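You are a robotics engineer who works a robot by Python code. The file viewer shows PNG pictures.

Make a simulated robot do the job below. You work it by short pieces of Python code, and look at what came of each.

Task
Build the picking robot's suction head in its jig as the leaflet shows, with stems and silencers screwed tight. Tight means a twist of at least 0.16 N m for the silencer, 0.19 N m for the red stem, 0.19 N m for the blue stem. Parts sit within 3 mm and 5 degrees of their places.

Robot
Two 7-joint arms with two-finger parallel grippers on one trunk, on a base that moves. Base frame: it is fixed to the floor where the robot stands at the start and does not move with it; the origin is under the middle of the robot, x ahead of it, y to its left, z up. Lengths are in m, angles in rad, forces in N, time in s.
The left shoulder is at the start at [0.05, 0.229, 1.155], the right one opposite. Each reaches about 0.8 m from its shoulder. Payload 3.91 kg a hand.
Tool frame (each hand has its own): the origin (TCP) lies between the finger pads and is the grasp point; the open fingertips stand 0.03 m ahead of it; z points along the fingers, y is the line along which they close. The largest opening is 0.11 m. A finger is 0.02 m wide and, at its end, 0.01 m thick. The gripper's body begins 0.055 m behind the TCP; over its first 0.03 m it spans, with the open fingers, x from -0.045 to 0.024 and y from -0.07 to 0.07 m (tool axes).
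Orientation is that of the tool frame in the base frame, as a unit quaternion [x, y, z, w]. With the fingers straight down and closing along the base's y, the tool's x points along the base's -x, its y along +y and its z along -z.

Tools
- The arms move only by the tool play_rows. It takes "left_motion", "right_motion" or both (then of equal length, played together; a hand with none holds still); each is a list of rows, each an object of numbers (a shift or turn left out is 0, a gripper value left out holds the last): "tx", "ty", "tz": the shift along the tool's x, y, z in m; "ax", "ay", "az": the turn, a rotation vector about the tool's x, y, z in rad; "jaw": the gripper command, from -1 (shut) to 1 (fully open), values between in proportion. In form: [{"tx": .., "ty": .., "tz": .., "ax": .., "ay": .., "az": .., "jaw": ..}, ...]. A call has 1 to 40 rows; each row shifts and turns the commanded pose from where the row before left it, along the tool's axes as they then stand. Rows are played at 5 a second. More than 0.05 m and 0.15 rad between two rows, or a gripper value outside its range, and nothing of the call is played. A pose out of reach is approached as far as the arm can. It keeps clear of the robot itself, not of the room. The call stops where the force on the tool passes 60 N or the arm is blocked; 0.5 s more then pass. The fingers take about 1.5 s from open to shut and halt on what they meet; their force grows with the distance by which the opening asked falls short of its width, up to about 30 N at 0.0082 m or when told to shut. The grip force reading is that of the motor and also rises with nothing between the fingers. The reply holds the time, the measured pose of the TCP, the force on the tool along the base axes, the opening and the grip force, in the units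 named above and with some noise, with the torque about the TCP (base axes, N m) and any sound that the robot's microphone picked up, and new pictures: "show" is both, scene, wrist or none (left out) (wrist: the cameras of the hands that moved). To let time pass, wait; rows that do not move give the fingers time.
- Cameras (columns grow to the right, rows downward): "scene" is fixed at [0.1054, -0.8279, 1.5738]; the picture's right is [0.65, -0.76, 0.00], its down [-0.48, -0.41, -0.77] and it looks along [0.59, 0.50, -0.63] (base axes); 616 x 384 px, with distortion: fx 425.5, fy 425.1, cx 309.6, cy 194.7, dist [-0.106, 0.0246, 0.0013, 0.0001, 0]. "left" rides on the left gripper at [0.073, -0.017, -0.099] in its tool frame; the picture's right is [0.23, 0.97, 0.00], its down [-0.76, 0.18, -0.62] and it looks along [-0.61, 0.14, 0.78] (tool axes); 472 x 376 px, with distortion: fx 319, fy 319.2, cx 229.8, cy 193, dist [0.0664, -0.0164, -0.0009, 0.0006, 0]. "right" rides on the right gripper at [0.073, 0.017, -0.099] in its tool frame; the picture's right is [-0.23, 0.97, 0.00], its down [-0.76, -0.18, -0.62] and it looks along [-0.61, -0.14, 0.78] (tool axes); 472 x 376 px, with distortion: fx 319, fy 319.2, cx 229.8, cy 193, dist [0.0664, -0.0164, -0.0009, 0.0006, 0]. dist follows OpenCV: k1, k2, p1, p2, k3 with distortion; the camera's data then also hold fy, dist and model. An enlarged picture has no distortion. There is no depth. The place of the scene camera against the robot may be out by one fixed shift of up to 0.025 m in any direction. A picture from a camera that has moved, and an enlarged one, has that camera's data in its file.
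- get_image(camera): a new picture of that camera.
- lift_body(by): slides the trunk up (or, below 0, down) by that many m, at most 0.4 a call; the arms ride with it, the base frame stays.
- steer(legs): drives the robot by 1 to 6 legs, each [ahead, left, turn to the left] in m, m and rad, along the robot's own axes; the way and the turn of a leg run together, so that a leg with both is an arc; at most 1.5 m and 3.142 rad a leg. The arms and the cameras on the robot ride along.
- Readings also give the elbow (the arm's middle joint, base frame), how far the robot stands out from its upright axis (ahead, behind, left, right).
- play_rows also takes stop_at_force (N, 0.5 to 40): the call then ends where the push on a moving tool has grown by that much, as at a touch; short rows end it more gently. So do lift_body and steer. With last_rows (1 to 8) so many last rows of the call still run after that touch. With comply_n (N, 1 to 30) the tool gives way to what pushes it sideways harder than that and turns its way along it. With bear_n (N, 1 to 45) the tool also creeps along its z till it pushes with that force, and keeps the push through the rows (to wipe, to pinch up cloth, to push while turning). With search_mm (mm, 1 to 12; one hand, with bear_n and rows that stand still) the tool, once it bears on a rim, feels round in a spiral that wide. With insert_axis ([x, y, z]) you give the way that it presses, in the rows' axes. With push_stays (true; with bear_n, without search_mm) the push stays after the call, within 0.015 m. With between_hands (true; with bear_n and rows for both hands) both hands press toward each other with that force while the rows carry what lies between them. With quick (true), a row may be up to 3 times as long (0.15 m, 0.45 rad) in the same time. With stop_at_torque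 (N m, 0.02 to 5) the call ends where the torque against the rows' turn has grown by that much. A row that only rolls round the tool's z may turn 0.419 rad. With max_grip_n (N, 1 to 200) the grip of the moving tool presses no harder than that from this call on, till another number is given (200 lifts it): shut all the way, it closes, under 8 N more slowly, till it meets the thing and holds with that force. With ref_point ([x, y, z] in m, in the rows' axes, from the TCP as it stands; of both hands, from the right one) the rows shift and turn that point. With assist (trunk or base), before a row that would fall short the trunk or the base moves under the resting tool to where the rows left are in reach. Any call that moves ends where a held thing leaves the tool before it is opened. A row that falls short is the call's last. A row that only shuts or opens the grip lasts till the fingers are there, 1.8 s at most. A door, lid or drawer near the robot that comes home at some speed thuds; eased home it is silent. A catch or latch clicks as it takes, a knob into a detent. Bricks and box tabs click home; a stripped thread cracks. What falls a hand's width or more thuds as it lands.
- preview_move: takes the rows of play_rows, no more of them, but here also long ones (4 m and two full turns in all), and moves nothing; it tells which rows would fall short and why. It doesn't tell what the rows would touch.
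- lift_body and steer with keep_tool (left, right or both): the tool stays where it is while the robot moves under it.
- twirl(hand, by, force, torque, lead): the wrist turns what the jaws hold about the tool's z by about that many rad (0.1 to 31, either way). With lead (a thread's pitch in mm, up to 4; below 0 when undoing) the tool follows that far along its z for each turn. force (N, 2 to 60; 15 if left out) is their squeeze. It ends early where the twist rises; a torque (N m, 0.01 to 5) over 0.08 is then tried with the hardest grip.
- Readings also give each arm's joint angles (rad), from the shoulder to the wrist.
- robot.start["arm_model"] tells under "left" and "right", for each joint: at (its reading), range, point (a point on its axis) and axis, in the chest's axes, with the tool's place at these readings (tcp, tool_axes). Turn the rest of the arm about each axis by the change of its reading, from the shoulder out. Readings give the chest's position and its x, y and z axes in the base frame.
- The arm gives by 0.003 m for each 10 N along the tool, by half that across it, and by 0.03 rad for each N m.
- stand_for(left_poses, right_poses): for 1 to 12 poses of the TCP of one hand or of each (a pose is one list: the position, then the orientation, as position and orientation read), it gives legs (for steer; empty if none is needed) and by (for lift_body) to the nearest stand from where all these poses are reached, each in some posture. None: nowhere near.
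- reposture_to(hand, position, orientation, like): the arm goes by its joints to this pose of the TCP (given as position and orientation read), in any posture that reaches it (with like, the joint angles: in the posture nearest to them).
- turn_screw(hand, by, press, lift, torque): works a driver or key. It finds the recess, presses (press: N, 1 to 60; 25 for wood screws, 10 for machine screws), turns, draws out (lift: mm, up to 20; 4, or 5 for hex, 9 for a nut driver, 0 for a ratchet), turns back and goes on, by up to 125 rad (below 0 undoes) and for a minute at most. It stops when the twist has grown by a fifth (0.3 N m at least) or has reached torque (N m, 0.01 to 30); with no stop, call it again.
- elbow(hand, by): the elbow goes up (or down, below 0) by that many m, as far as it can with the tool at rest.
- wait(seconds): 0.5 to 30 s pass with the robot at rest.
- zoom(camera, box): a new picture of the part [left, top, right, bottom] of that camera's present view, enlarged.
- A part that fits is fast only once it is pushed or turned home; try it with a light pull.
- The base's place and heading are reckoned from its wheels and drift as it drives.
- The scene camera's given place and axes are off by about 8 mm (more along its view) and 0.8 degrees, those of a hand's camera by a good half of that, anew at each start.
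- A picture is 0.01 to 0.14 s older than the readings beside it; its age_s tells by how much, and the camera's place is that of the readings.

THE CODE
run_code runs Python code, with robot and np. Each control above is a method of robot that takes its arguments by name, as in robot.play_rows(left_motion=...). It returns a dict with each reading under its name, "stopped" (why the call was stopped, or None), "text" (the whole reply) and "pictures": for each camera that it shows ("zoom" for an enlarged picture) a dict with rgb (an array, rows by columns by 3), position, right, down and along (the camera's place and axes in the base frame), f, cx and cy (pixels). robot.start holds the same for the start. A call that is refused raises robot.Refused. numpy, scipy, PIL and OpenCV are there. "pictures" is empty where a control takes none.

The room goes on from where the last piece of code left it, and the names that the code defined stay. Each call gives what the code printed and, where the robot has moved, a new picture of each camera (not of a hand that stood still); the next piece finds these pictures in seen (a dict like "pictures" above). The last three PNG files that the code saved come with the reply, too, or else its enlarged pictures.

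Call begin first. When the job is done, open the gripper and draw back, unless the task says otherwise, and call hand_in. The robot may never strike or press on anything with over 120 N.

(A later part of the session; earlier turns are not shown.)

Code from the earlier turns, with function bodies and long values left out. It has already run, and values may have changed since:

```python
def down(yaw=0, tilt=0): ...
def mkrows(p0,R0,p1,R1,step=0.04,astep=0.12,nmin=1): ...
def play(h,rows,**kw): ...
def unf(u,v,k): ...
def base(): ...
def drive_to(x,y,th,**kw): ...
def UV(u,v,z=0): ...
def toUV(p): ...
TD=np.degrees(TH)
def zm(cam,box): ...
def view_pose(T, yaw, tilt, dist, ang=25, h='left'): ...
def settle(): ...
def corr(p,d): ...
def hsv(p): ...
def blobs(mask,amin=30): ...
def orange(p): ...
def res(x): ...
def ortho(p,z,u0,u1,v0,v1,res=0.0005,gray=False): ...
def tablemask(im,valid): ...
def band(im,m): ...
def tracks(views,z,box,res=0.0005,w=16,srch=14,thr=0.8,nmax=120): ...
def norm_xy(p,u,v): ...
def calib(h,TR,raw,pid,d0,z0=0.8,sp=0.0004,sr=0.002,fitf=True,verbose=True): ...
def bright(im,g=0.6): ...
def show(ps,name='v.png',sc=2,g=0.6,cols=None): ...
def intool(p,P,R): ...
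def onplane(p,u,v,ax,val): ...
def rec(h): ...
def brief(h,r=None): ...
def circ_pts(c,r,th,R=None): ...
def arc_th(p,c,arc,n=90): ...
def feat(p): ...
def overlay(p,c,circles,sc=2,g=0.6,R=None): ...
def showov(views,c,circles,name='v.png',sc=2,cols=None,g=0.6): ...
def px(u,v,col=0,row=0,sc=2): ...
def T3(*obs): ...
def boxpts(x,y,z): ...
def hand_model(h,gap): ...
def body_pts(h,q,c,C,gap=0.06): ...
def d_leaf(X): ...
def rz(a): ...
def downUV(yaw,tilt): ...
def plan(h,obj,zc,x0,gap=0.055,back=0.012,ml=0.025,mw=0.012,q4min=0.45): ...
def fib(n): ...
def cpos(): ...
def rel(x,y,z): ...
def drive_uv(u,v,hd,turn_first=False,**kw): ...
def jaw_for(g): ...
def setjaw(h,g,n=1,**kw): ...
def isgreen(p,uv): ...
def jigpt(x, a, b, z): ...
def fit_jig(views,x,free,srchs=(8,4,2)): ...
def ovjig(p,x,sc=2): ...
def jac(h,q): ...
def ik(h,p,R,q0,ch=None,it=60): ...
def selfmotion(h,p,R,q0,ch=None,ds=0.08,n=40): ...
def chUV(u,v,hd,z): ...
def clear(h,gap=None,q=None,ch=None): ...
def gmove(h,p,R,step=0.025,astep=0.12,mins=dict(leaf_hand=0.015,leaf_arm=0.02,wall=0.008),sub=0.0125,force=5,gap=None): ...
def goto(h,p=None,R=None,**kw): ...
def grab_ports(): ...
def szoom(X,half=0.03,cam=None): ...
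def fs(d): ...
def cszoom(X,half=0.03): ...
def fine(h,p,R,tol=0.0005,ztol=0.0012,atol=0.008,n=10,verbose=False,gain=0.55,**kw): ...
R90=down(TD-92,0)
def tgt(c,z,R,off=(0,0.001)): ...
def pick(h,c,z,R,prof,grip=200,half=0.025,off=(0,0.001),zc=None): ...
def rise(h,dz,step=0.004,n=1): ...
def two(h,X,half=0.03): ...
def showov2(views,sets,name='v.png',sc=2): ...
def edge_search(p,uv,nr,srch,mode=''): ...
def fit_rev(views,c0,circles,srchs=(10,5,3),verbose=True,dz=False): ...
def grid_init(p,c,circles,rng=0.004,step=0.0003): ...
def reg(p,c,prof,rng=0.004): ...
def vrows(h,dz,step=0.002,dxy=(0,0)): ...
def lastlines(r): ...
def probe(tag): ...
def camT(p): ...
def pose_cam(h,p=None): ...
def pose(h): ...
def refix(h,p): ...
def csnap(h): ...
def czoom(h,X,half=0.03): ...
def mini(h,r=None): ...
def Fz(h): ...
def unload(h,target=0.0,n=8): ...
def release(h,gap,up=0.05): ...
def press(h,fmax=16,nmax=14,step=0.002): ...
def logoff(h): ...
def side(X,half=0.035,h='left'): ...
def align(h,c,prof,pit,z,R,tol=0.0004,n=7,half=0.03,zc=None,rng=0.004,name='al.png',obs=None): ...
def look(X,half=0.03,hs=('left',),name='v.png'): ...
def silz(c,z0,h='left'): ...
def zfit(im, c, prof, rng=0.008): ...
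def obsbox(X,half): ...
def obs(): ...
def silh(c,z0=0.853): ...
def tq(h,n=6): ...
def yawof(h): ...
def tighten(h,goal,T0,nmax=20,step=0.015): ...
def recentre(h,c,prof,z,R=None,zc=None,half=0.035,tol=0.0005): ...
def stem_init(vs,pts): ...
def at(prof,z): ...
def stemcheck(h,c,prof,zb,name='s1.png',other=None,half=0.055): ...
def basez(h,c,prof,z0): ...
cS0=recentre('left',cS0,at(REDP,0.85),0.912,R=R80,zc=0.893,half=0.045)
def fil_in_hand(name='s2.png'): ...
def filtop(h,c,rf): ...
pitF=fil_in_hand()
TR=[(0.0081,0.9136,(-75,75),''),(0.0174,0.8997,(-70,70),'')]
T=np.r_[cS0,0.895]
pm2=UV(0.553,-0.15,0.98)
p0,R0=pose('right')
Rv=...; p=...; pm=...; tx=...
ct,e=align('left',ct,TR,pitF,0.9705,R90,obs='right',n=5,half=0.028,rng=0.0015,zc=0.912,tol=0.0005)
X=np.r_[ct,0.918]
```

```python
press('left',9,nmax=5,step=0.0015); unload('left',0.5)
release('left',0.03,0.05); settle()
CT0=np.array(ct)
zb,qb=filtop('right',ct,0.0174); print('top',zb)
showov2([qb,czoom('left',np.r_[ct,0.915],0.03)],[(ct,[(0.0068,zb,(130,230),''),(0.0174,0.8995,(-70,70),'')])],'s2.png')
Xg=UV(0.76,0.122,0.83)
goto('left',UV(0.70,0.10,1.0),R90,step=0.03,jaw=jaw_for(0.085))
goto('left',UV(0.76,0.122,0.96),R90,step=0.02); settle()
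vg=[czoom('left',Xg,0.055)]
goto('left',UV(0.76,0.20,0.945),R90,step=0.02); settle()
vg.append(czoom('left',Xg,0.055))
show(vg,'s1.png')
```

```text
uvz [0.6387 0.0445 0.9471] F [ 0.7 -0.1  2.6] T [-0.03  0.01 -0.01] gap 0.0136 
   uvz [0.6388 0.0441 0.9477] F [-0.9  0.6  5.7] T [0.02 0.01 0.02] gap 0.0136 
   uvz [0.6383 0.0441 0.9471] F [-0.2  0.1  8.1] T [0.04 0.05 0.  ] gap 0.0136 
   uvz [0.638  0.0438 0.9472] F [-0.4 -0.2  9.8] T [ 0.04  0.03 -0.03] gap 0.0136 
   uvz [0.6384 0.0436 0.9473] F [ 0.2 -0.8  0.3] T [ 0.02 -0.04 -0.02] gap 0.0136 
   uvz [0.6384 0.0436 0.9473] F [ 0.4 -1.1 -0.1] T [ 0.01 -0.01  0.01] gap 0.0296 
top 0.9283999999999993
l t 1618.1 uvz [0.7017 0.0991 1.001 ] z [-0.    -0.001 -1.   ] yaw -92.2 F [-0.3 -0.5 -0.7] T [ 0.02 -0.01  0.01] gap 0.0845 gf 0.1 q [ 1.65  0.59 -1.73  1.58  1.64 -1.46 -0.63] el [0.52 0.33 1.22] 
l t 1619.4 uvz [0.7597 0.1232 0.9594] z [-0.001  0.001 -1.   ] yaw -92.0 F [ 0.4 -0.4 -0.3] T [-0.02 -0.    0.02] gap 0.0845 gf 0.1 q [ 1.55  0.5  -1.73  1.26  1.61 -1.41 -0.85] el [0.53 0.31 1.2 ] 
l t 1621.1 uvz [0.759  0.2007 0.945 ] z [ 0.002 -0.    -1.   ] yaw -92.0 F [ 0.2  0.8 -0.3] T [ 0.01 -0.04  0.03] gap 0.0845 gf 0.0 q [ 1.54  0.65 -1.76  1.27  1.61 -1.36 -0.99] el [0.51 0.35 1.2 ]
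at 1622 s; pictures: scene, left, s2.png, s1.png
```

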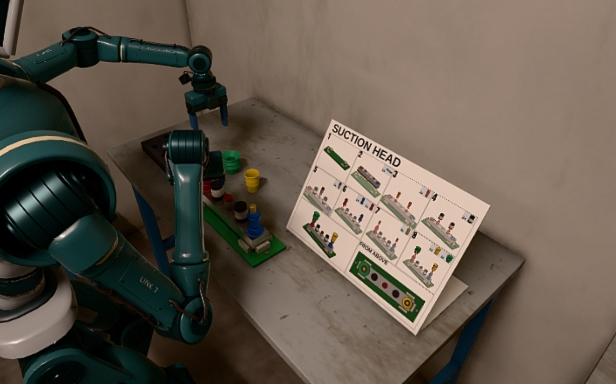

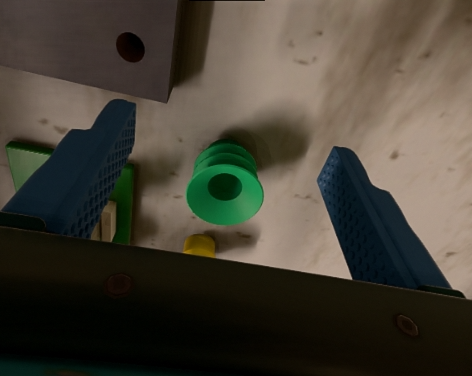

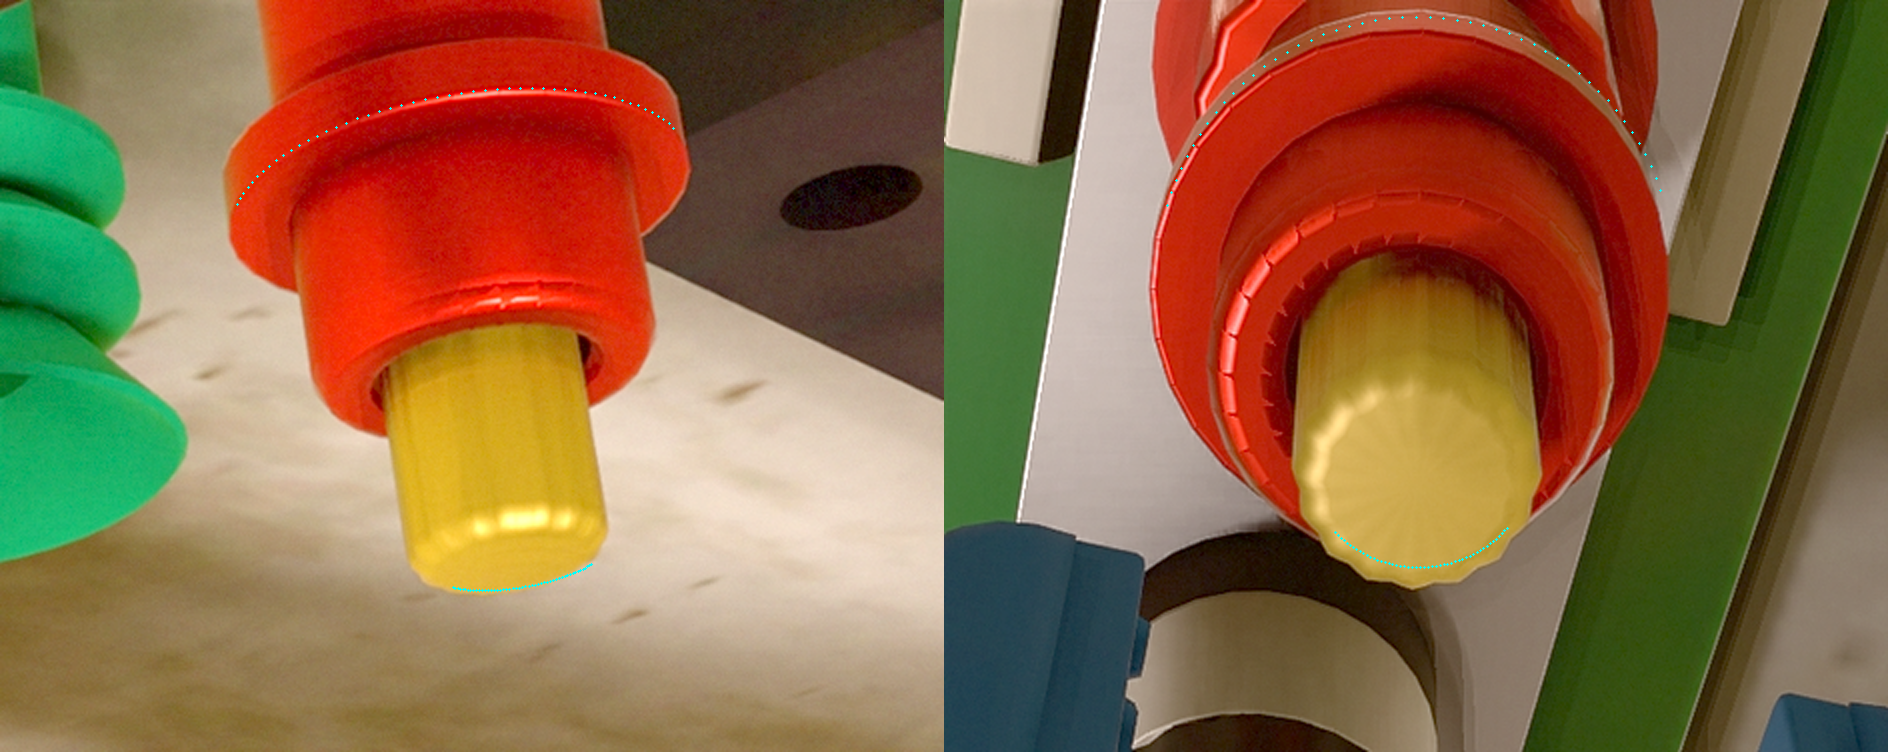

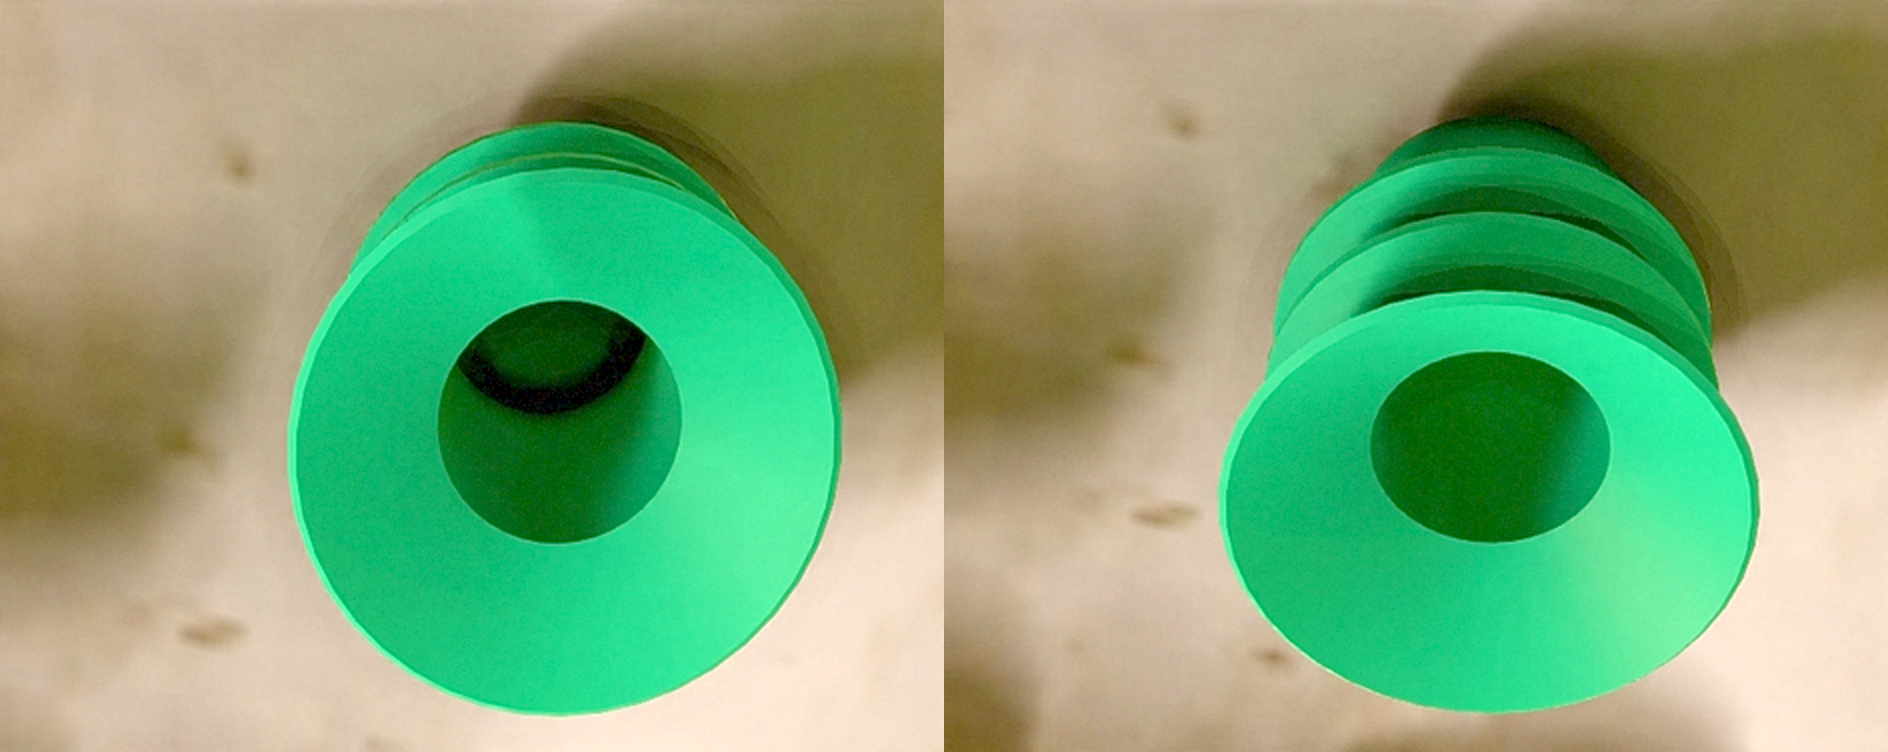

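```python
Xl,e=T3((vg[0],*px(565,441)),(vg[1],*px(1489-944,502))); print(Xl,e)
Xi,e=T3((vg[0],*px(560,422)),(vg[1],*px(1490-944,447))); print(Xi,e)
cG=UV(*Xi)[:2]
gp=[(0.0285,Xl[2],'all','rz'),(0.0135,Xi[2],'all','rz')]
cG,GP=fit_rev(vg,cG,gp,srchs=(12,6,3))
sg=czoom('right',np.r_[cG,0.83],0.06)
showov2(vg,[(cG,GP)],'s1.png'); showov2([sg],[(cG,GP+[(0.017,0.8,'near','')])],'s2.png')
```

```text
[0.7687 0.125  0.8553] [0.3 0.3]
[0.7691 0.1225 0.8422] [0.4 0.4]
axis uv [0.7694 0.122 ] circles [(0.0292, 0.854), (0.0135, 0.8422)] med res 0.80
at 1622 s; pictures: s1.png, s2.png
```

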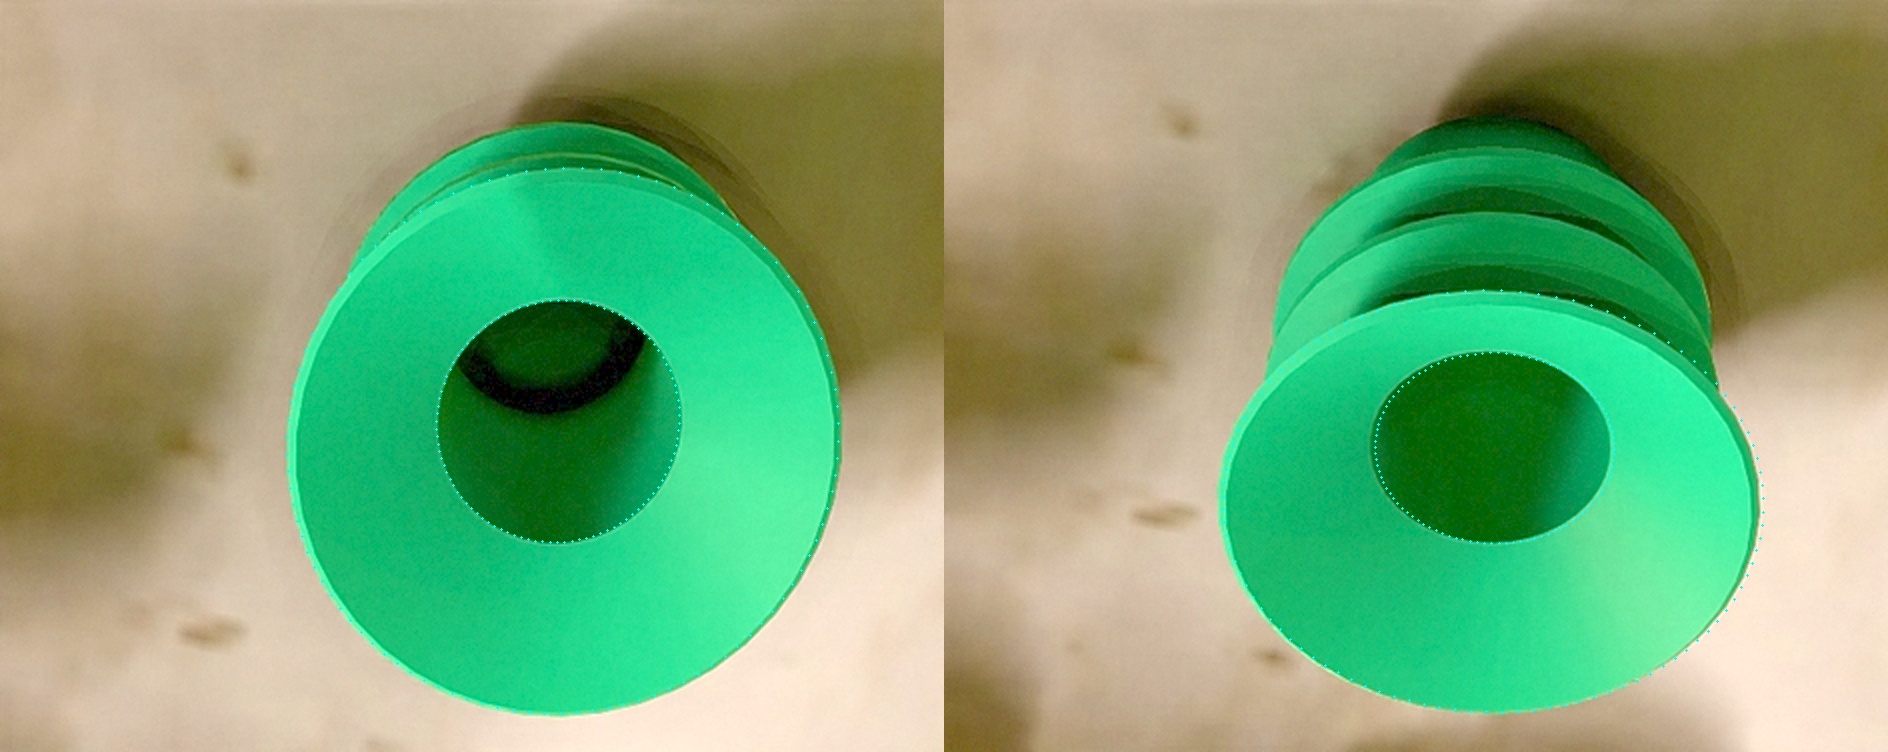

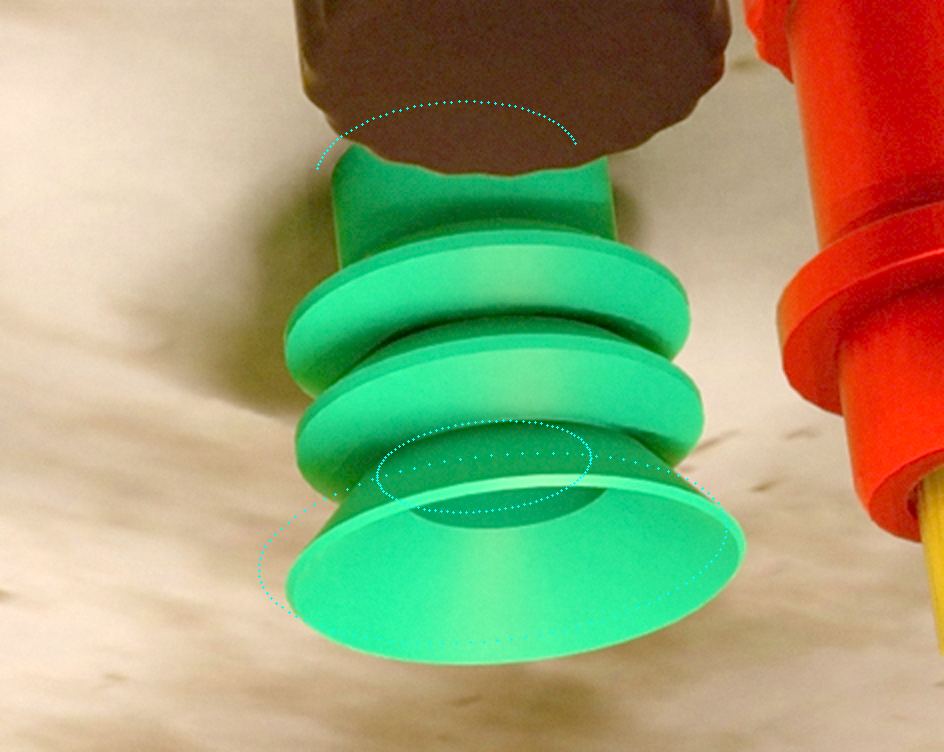

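```python
goto('left',np.r_[cG,0.93],down(TD-10,0),step=0.02); settle(); print(clear('left'))
vg2=[czoom('left',np.r_[cG,0.84],0.05) for _ in range(2)]
goto('left',np.r_[cG,0.93],down(TD-170,0),step=0.02); settle(); print(clear('left'))
vg2+=[czoom('left',np.r_[cG,0.84],0.05) for _ in range(2)]
goto('left',np.r_[cG,0.93],R90,step=0.02); settle()
vg2+=[czoom('left',np.r_[cG,0.84],0.05) for _ in range(2)]
cG,GP=fit_rev(vg2,cG,[(0.029,0.855,'all','rz'),(0.0135,0.843,'all','rz')],srchs=(14,8,4))
showov2([vg2[0],vg2[2]],[(cG,GP)],'s1.png')
```

```text
l t 1624.4 uvz [0.77   0.1218 0.9304] z [-0.002  0.002 -1.   ] yaw -9.9 F [-0.7 -0.6  0.8] T [-0.03  0.01  0.  ] gap 0.0845 gf 0.1 q [ 1.53  0.45 -1.79  1.17  1.63 -1.34  0.54] el [0.54 0.3  1.19] 
{'leaf_hand': 0.223, 'leaf_arm': 0.261, 'wall': 0.274, 'low': 0.099}
l t 1629.9 uvz [0.7698 0.1217 0.9298] z [ 0.002  0.002 -1.   ] yaw -169.7 F [ 0.4 -0.   0.2] T [ 0.    0.   -0.01] gap 0.0845 gf 0.1 q [ 1.49  0.46 -1.73  1.18  1.58 -1.37 -2.24] el [0.54 0.3  1.18] 
{'leaf_hand': 0.223, 'leaf_arm': 0.261, 'wall': 0.218, 'low': 0.099}
l t 1633.3 uvz [0.7694 0.1209 0.9299] z [-0.003 -0.002 -1.   ] yaw -92.2 F [-0.2  0.7 -0.2] T [-0.01 -0.03  0.02] gap 0.0845 gf 0.0 q [ 1.5   0.45 -1.75  1.17  1.6  -1.36 -0.9 ] el [0.54 0.3  1.18] 
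axis uv [0.7682 0.1235] circles [(0.0287, 0.8568), (0.0133, 0.8452)] med res 1.17
at 1634 s; pictures: scene, left, s1.png
```

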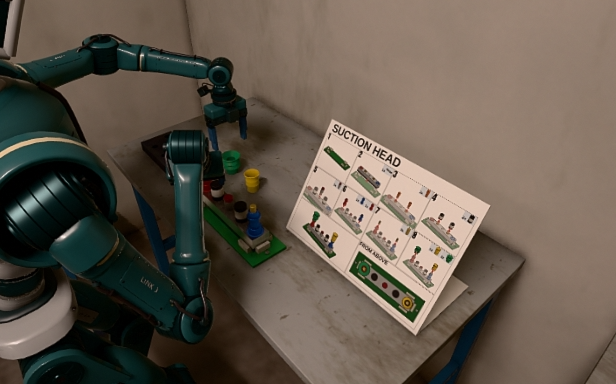

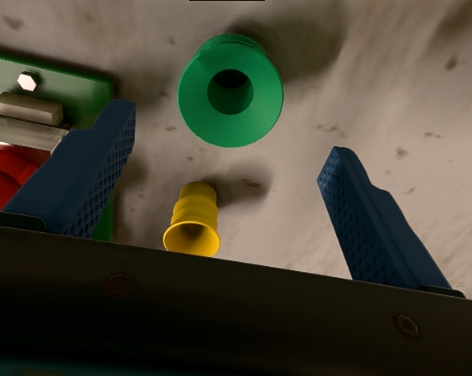

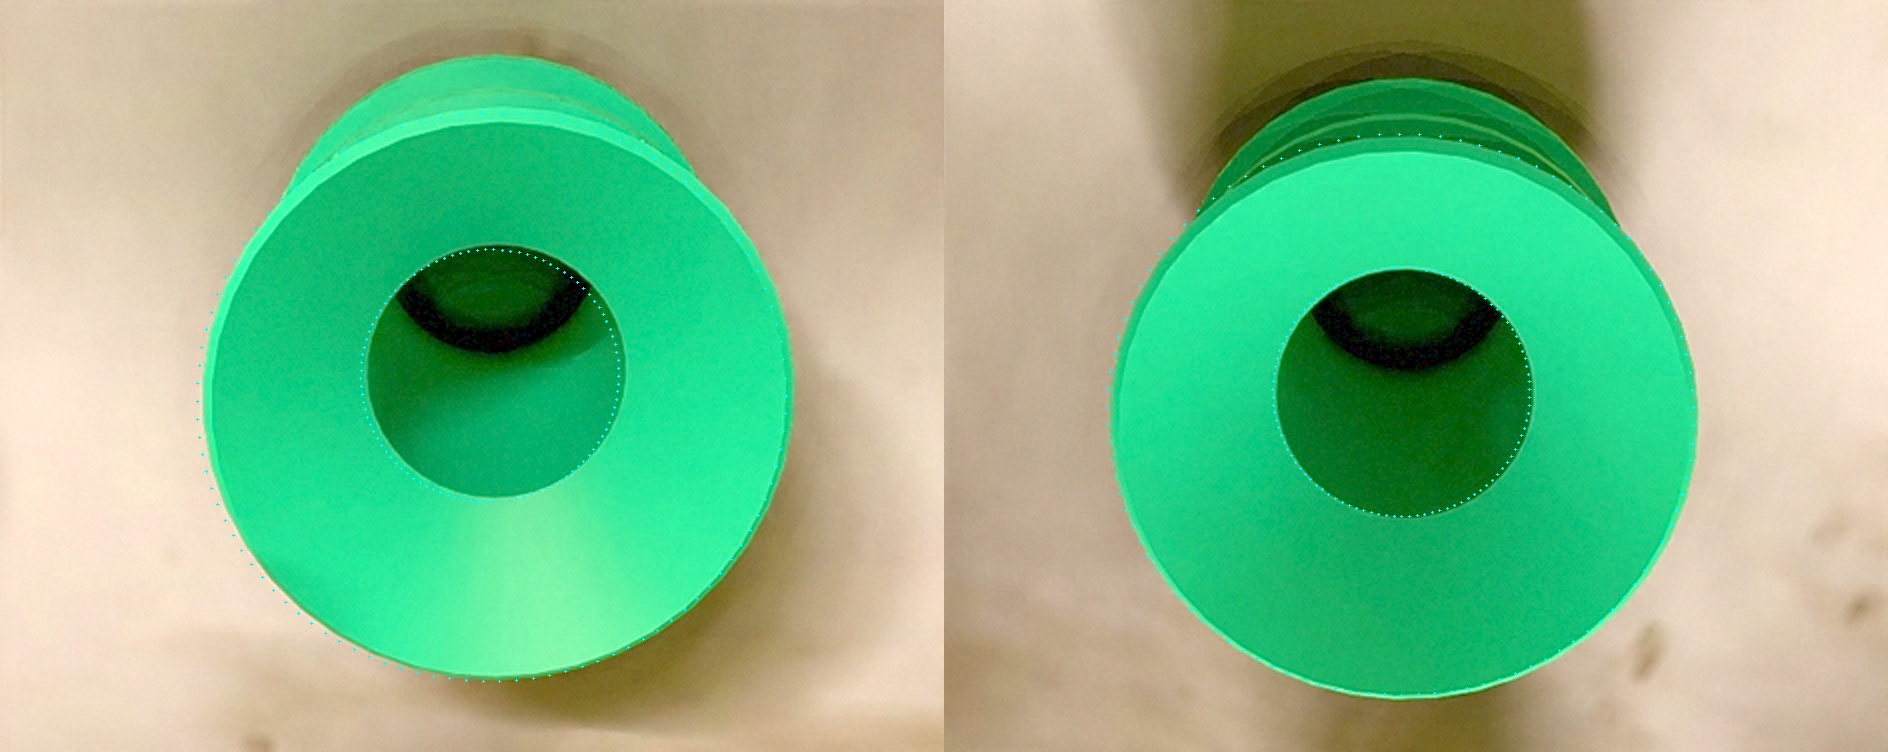

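```python
GP=[(0.0287,0.8568,'all',''),(0.0133,0.8452,'all','')]
setjaw('left',0.074)
goto('left',np.r_[cG,0.90],R90,step=0.01,stop_at_force=4)
cg,Pg,Rg=pick('left',cG,0.868,R90,GP,grip=8,half=0.045,off=(0,0.0005),zc=0.85)
play('left',[{'jaw':-1},{},{}],max_grip_n=22); settle(); brief('left')
def cup_in_hand(prof,name='s2.png'):
    settle(); P,R=pose('left'); dz=P[2]-Pg[2]; pr=[(r,z+dz,a,f) for r,z,a,f in prof]
    cc=P+R.apply([0,0.0005,0.018]); b=czoom('left',cc,0.042); out=[]
    for q in pr:
        c=grid_init(b,cc[:2],[q],0.003,0.0003); c,pp=fit_rev([b],c,[q],srchs=(4,3),verbose=False)
        out.append((c,pp)); print(' in tool',R.inv().apply(np.r_[c,q[1]]-P).round(4),'res %.2f'%fit_rev.res)
    showov2([b],out,name)
    return [R.inv().apply(np.r_[c,pp[0][1]]-P) for c,pp in out]
ih0=cup_in_hand(GP,'s1.png')
rise('left',0.02,n=2)
ih1=cup_in_hand(GP)
```

```text
l t 1635.9 uvz [0.7687 0.1236 0.9   ] z [-0.002 -0.001 -1.   ] yaw -92.1 F [ 0.1 -0.5  0. ] T [ 0.01  0.   -0.02] gap 0.074 gf 0.0 q [ 1.45  0.44 -1.75  1.14  1.57 -1.31 -0.91] el [0.54 0.3  1.17] 
(3, array([-0.6,  0.1, -0.5]), array([-2.1, -4.1, -3.6]))
before grip, in tool [-0.0022  0.0003  0.0225]
l t 1641.8 uvz [0.7681 0.1232 0.8685] z [-0.     0.005 -1.   ] yaw -92.4 F [-0.1 -0.7  0.2] T [-0.01 -0.02  0.01] gap 0.057 gf 7.5 q [ 1.4   0.42 -1.78  1.09  1.55 -1.25 -0.93] el [0.53 0.29 1.15] 
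after grip, in tool [-0.0023  0.0006  0.0225]
l t 1643.0 uvz [0.7681 0.1232 0.8685] z [-0.     0.005 -1.   ] yaw -92.4 F [ 0.1  0.  -0.9] T [-0.01 -0.01  0.02] gap 0.0566 gf 20.2 q [ 1.4   0.42 -1.78  1.09  1.55 -1.25 -0.93] el [0.53 0.29 1.15] 
 in tool [-0.0022  0.0007  0.0117] res 1.01
 in tool [-0.0023  0.0006  0.0233] res 0.24
l t 1644.6 uvz [0.7684 0.1249 0.8784] z [-0.002  0.004 -1.   ] yaw -92.2 F [ 0.5 -0.4  0.2] T [0.03 0.   0.01] gap 0.0566 gf 19.5 q [ 1.41  0.43 -1.77  1.1   1.56 -1.27 -0.92] el [0.54 0.29 1.16] 
l t 1645.7 uvz [0.7679 0.1222 0.8886] z [-0.003  0.004 -1.   ] yaw -92.3 F [ 0.5  0.8 -0.3] T [-0.01  0.04  0.01] gap 0.0566 gf 19.7 q [ 1.43  0.43 -1.76  1.12  1.56 -1.29 -0.91] el [0.53 0.29 1.16] 
 in tool [-0.0022  0.0007  0.0117] res 1.01
 in tool [-0.0023  0.0006  0.0233] res 0.38
at 1646 s; pictures: scene, left, pick.png, s1.png, s2.png
```

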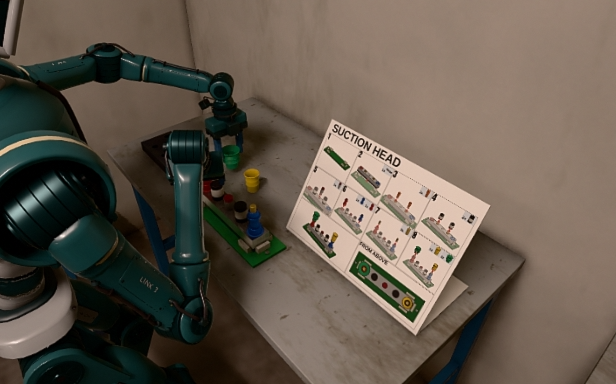

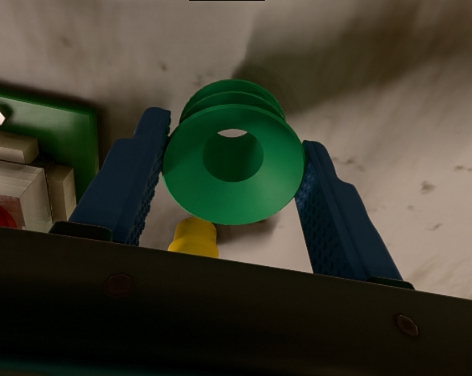

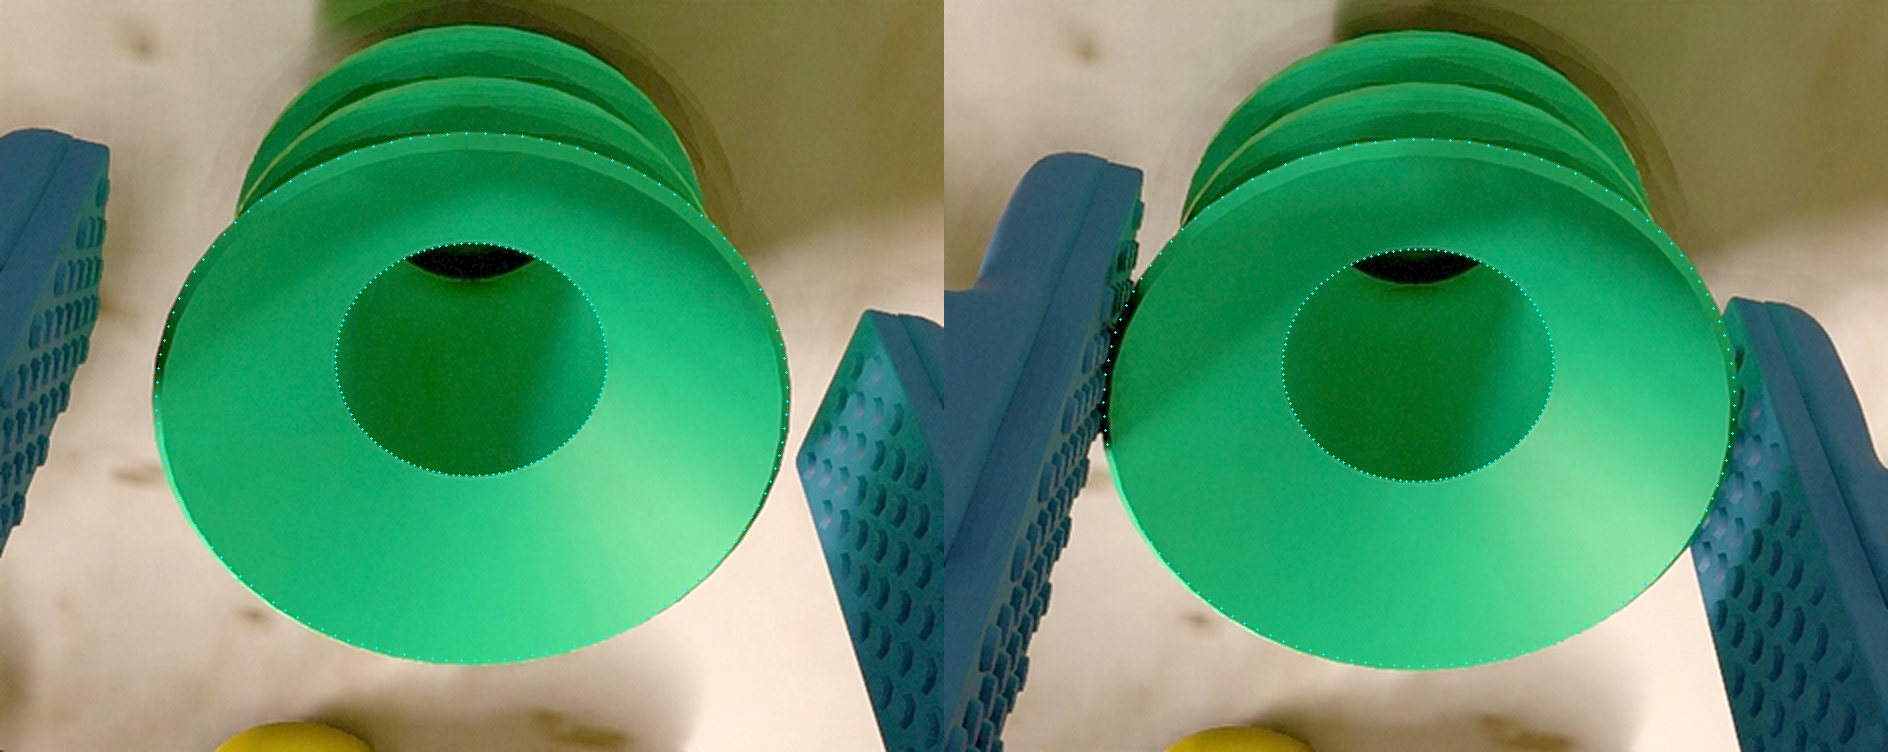

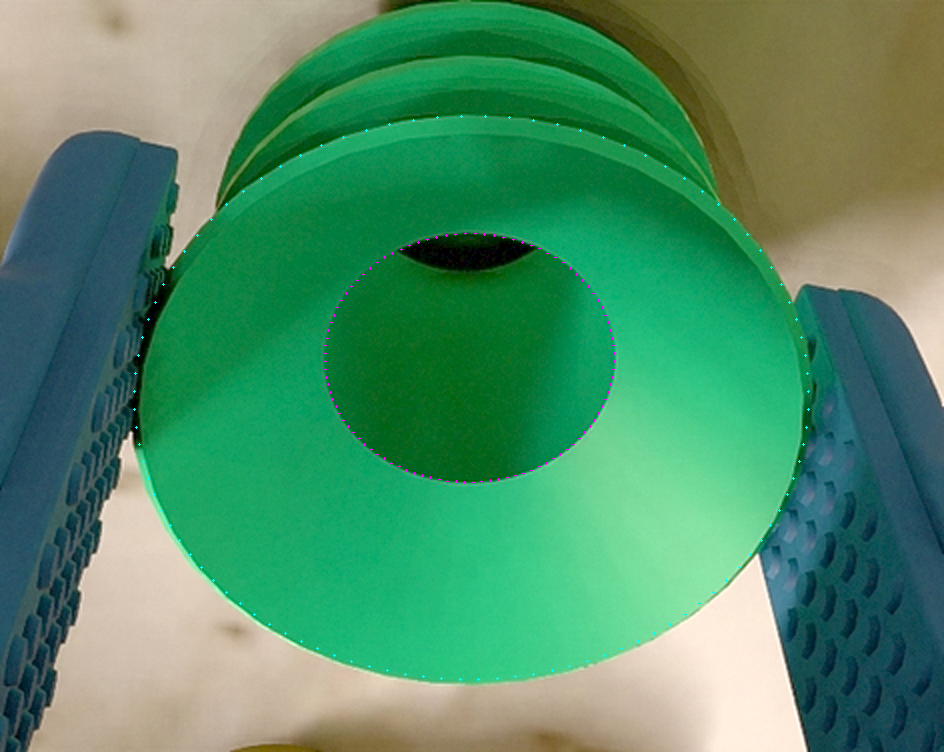

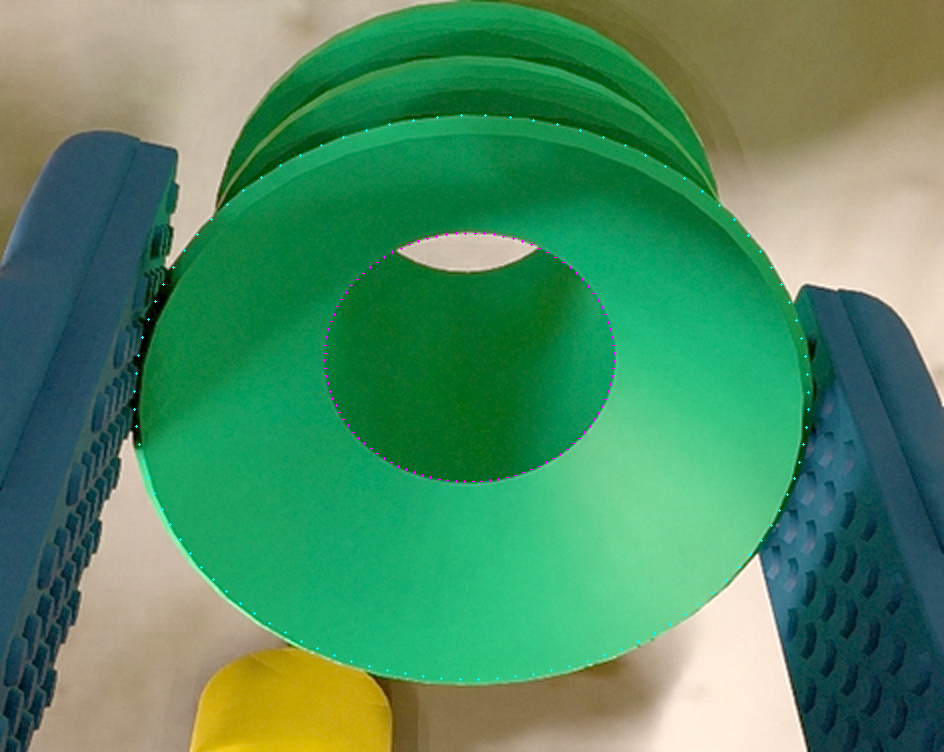

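```python
pitG=Rg.inv().apply(np.r_[cg,0.8]-Pg); print('bottom in tool',pitG)
rise('left',0.145,step=0.015)
goto('left',tgt(CT0,1.033,R90,pitG[:2]),R90,step=0.015)
goto('left',tgt(CT0,1.008,R90,pitG[:2]),R90,step=0.006,stop_at_force=4); settle()
ih2=cup_in_hand(GP)
TR2=[(0.0174,0.8997,(-55,55),''),(0.0204,0.85,(-70,70),'')]
ct,e=align('left',CT0,TR2,pitG,1.005,R90,obs='right',n=4,half=0.045,rng=0.002,zc=0.905)
```

```text
bottom in tool [-0.0025  0.0006  0.0685]
l t 1652.4 uvz [0.7674 0.1229 1.0331] z [ 0.005  0.001 -1.   ] yaw -92.3 F [ 0.2 -1.3  0.5] T [0.03 0.02 0.  ] gap 0.0566 gf 19.5 q [ 1.69  0.49 -1.72  1.24  1.7  -1.51 -0.88] el [0.53 0.31 1.23] 
l t 1654.7 uvz [0.6383 0.0489 1.034 ] z [-0.004 -0.001 -1.   ] yaw -92.2 F [-0.6 -0.2 -0.4] T [ 0.03 -0.04  0.03] gap 0.0566 gf 19.6 q [ 1.7   0.55 -1.68  1.8   1.68 -1.51 -0.38] el [0.52 0.32 1.24] 
l t 1656.3 uvz [0.6386 0.0472 1.0076] z [ 0.001  0.004 -1.   ] yaw -91.7 F [-0.6  0.2  0.2] T [-0.03 -0.   -0.02] gap 0.0566 gf 20.1 q [ 1.67  0.54 -1.72  1.8   1.63 -1.46 -0.36] el [0.52 0.32 1.23] 
 in tool [-0.0022  0.0007  0.0117] res 1.00
 in tool [-0.0023  0.0006  0.0233] res 0.34
  port [0.6388 0.0432] res 0.27 err mm [-0.2 -1.1 -2.6] mrad [ 0. -4.  4.]
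  port [0.6394 0.044 ] res 0.23 err mm [-0.2  0.4 -0.5] mrad [ 0. -5.  6.]
  port [0.6393 0.044 ] res 0.22 err mm [-0.3  0.3 -0.5] mrad [ 0. -5.  6.]
  port [0.6397 0.0442] res 0.21 err mm [ 0.5 -0.4  0.6] mrad [ 1. -5.  5.]
  port [0.6397 0.0441] res 0.21 err mm [-0.3  0.3 -0.7] mrad [ 1. -5.  6.]
at 1662 s; pictures: scene, left, s2.png, al.png
```

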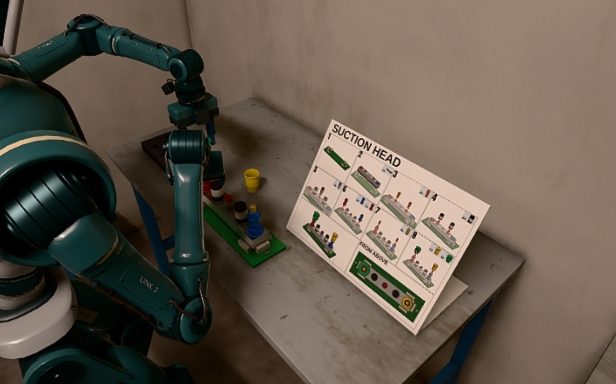

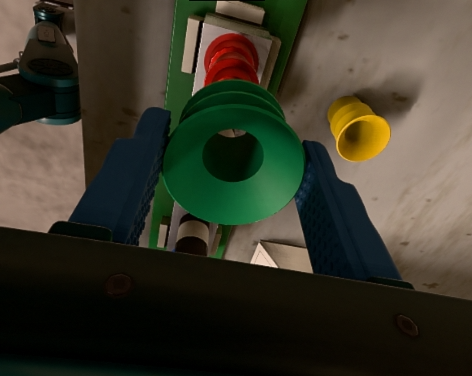

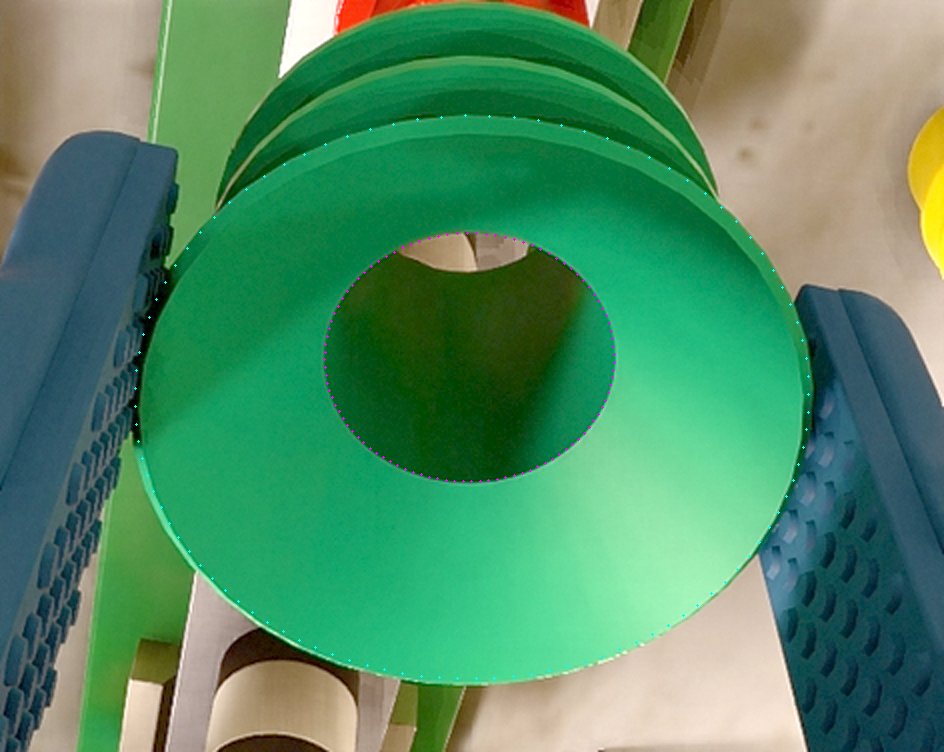

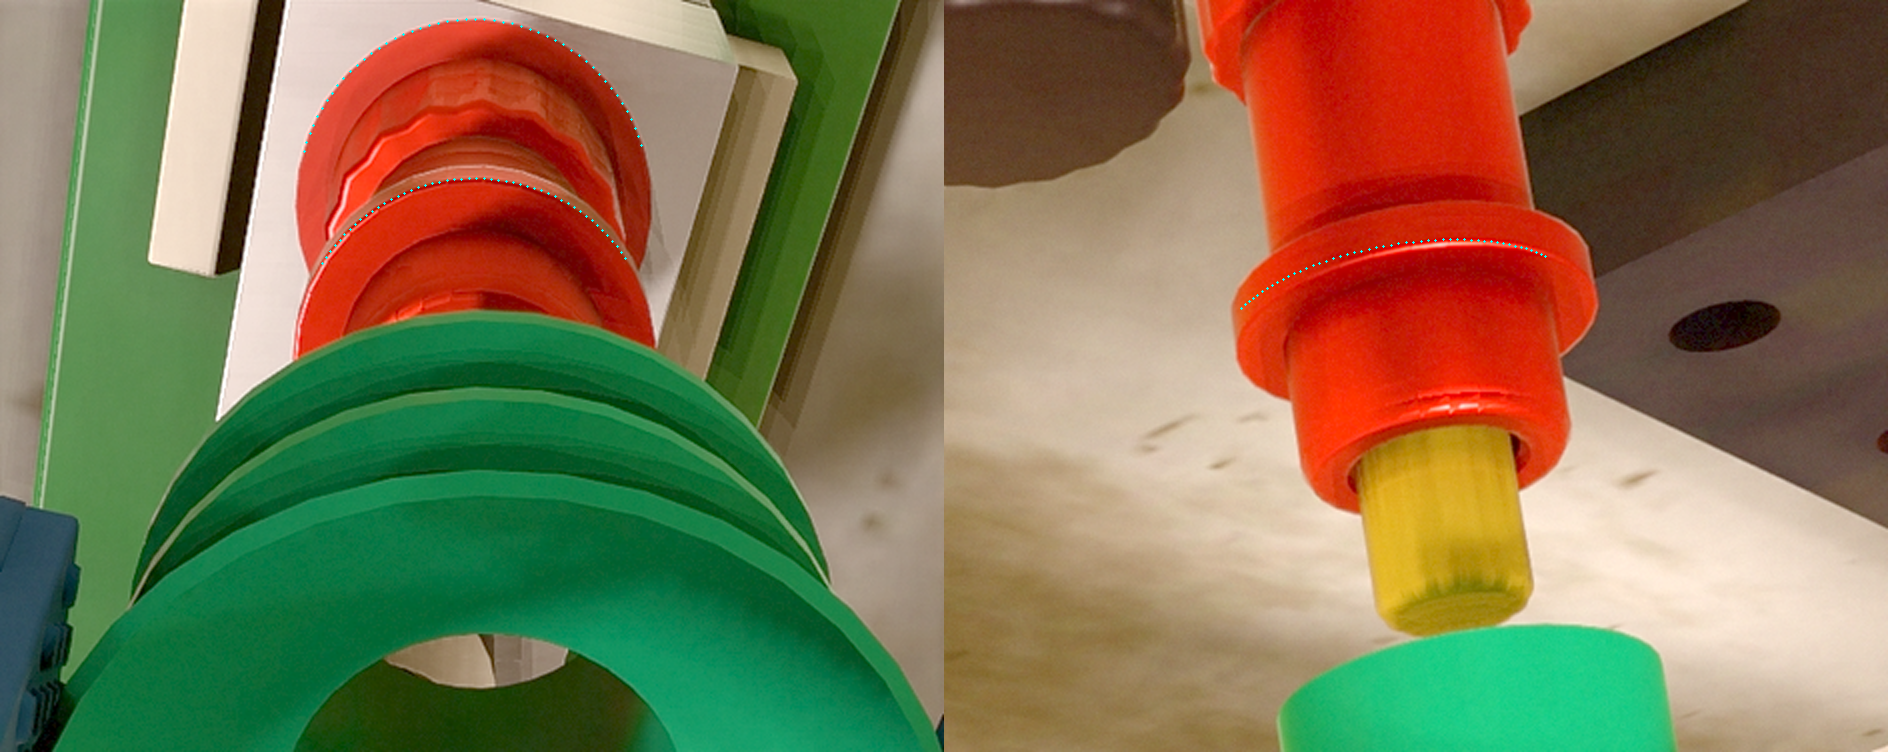

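```python
TR2=[(0.0174,0.8997,(-40,40),''),(0.0204,0.85,(-70,70),'')]
ct,e=align('left',ct,TR2,pitG,0.9885,R90,obs='right',n=5,half=0.045,rng=0.0015,zc=0.905)
def side_off(c,rf,rc,zc,name='s1.png'):
    im=czoom('right',np.r_[c,0.915],0.04); q,d=reg(im,c,[(rf,0.8997,(-75,75),''),(rf,0.8957,(-75,75),'')],rng=0.004)
    pr=[(rc,zc,(-78,78),'')]
    c1=grid_init(q,c,pr,0.005); c1,pp=fit_rev([q],c1,[(rc,zc,(-78,78),'r')],srchs=(5,3),verbose=False)
    dv=np.r_[c,0]-np.r_[q['position'][:2],0]; dv/=np.linalg.norm(dv); lat=np.array([-dv[1],dv[0],0]); o=np.r_[c1-c,0]
    print('view dir',toUV(dv)[:2].round(2),'lateral dir',toUV(lat)[:2].round(2),'lateral mm %.2f along mm %.2f r %.4f res %.2f'%(o@lat*1000,o@dv*1000,pp[0][0],fit_rev.res))
    showov2([q],[(c,[(rf,0.8997,(-75,75),''),(rf,0.8957,(-75,75),'')]),(c1,pp)],name)
    return o@lat,lat
o,lat=side_off(ct,0.0174,0.0178,pose('left')[0][2]-0.0685); print('left-view part minus port, lateral mm',-(e@lat)*1000)
```

```text
port [0.6397 0.0441] res 0.27 err mm [ -0.3   0.2 -17.2] mrad [ 1. -5.  6.]
  port [0.6393 0.044 ] res 0.29 err mm [-0.5  0.2 -4.4] mrad [ 1. -5.  4.]
  port [0.6395 0.0437] res 0.30 err mm [-0.  -0.2 -1.9] mrad [ 1. -4.  5.]
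  port [0.6397 0.044 ] res 0.27 err mm [-0.  -0.1 -0.6] mrad [ 1. -5.  5.]
view dir [0.56 0.83] lateral dir [-0.83  0.56] lateral mm -0.36 along mm 0.53 r 0.0177 res 0.22
left-view part minus port, lateral mm 0.03807997808088323
at 1666 s; pictures: scene, left, al.png, s1.png
```

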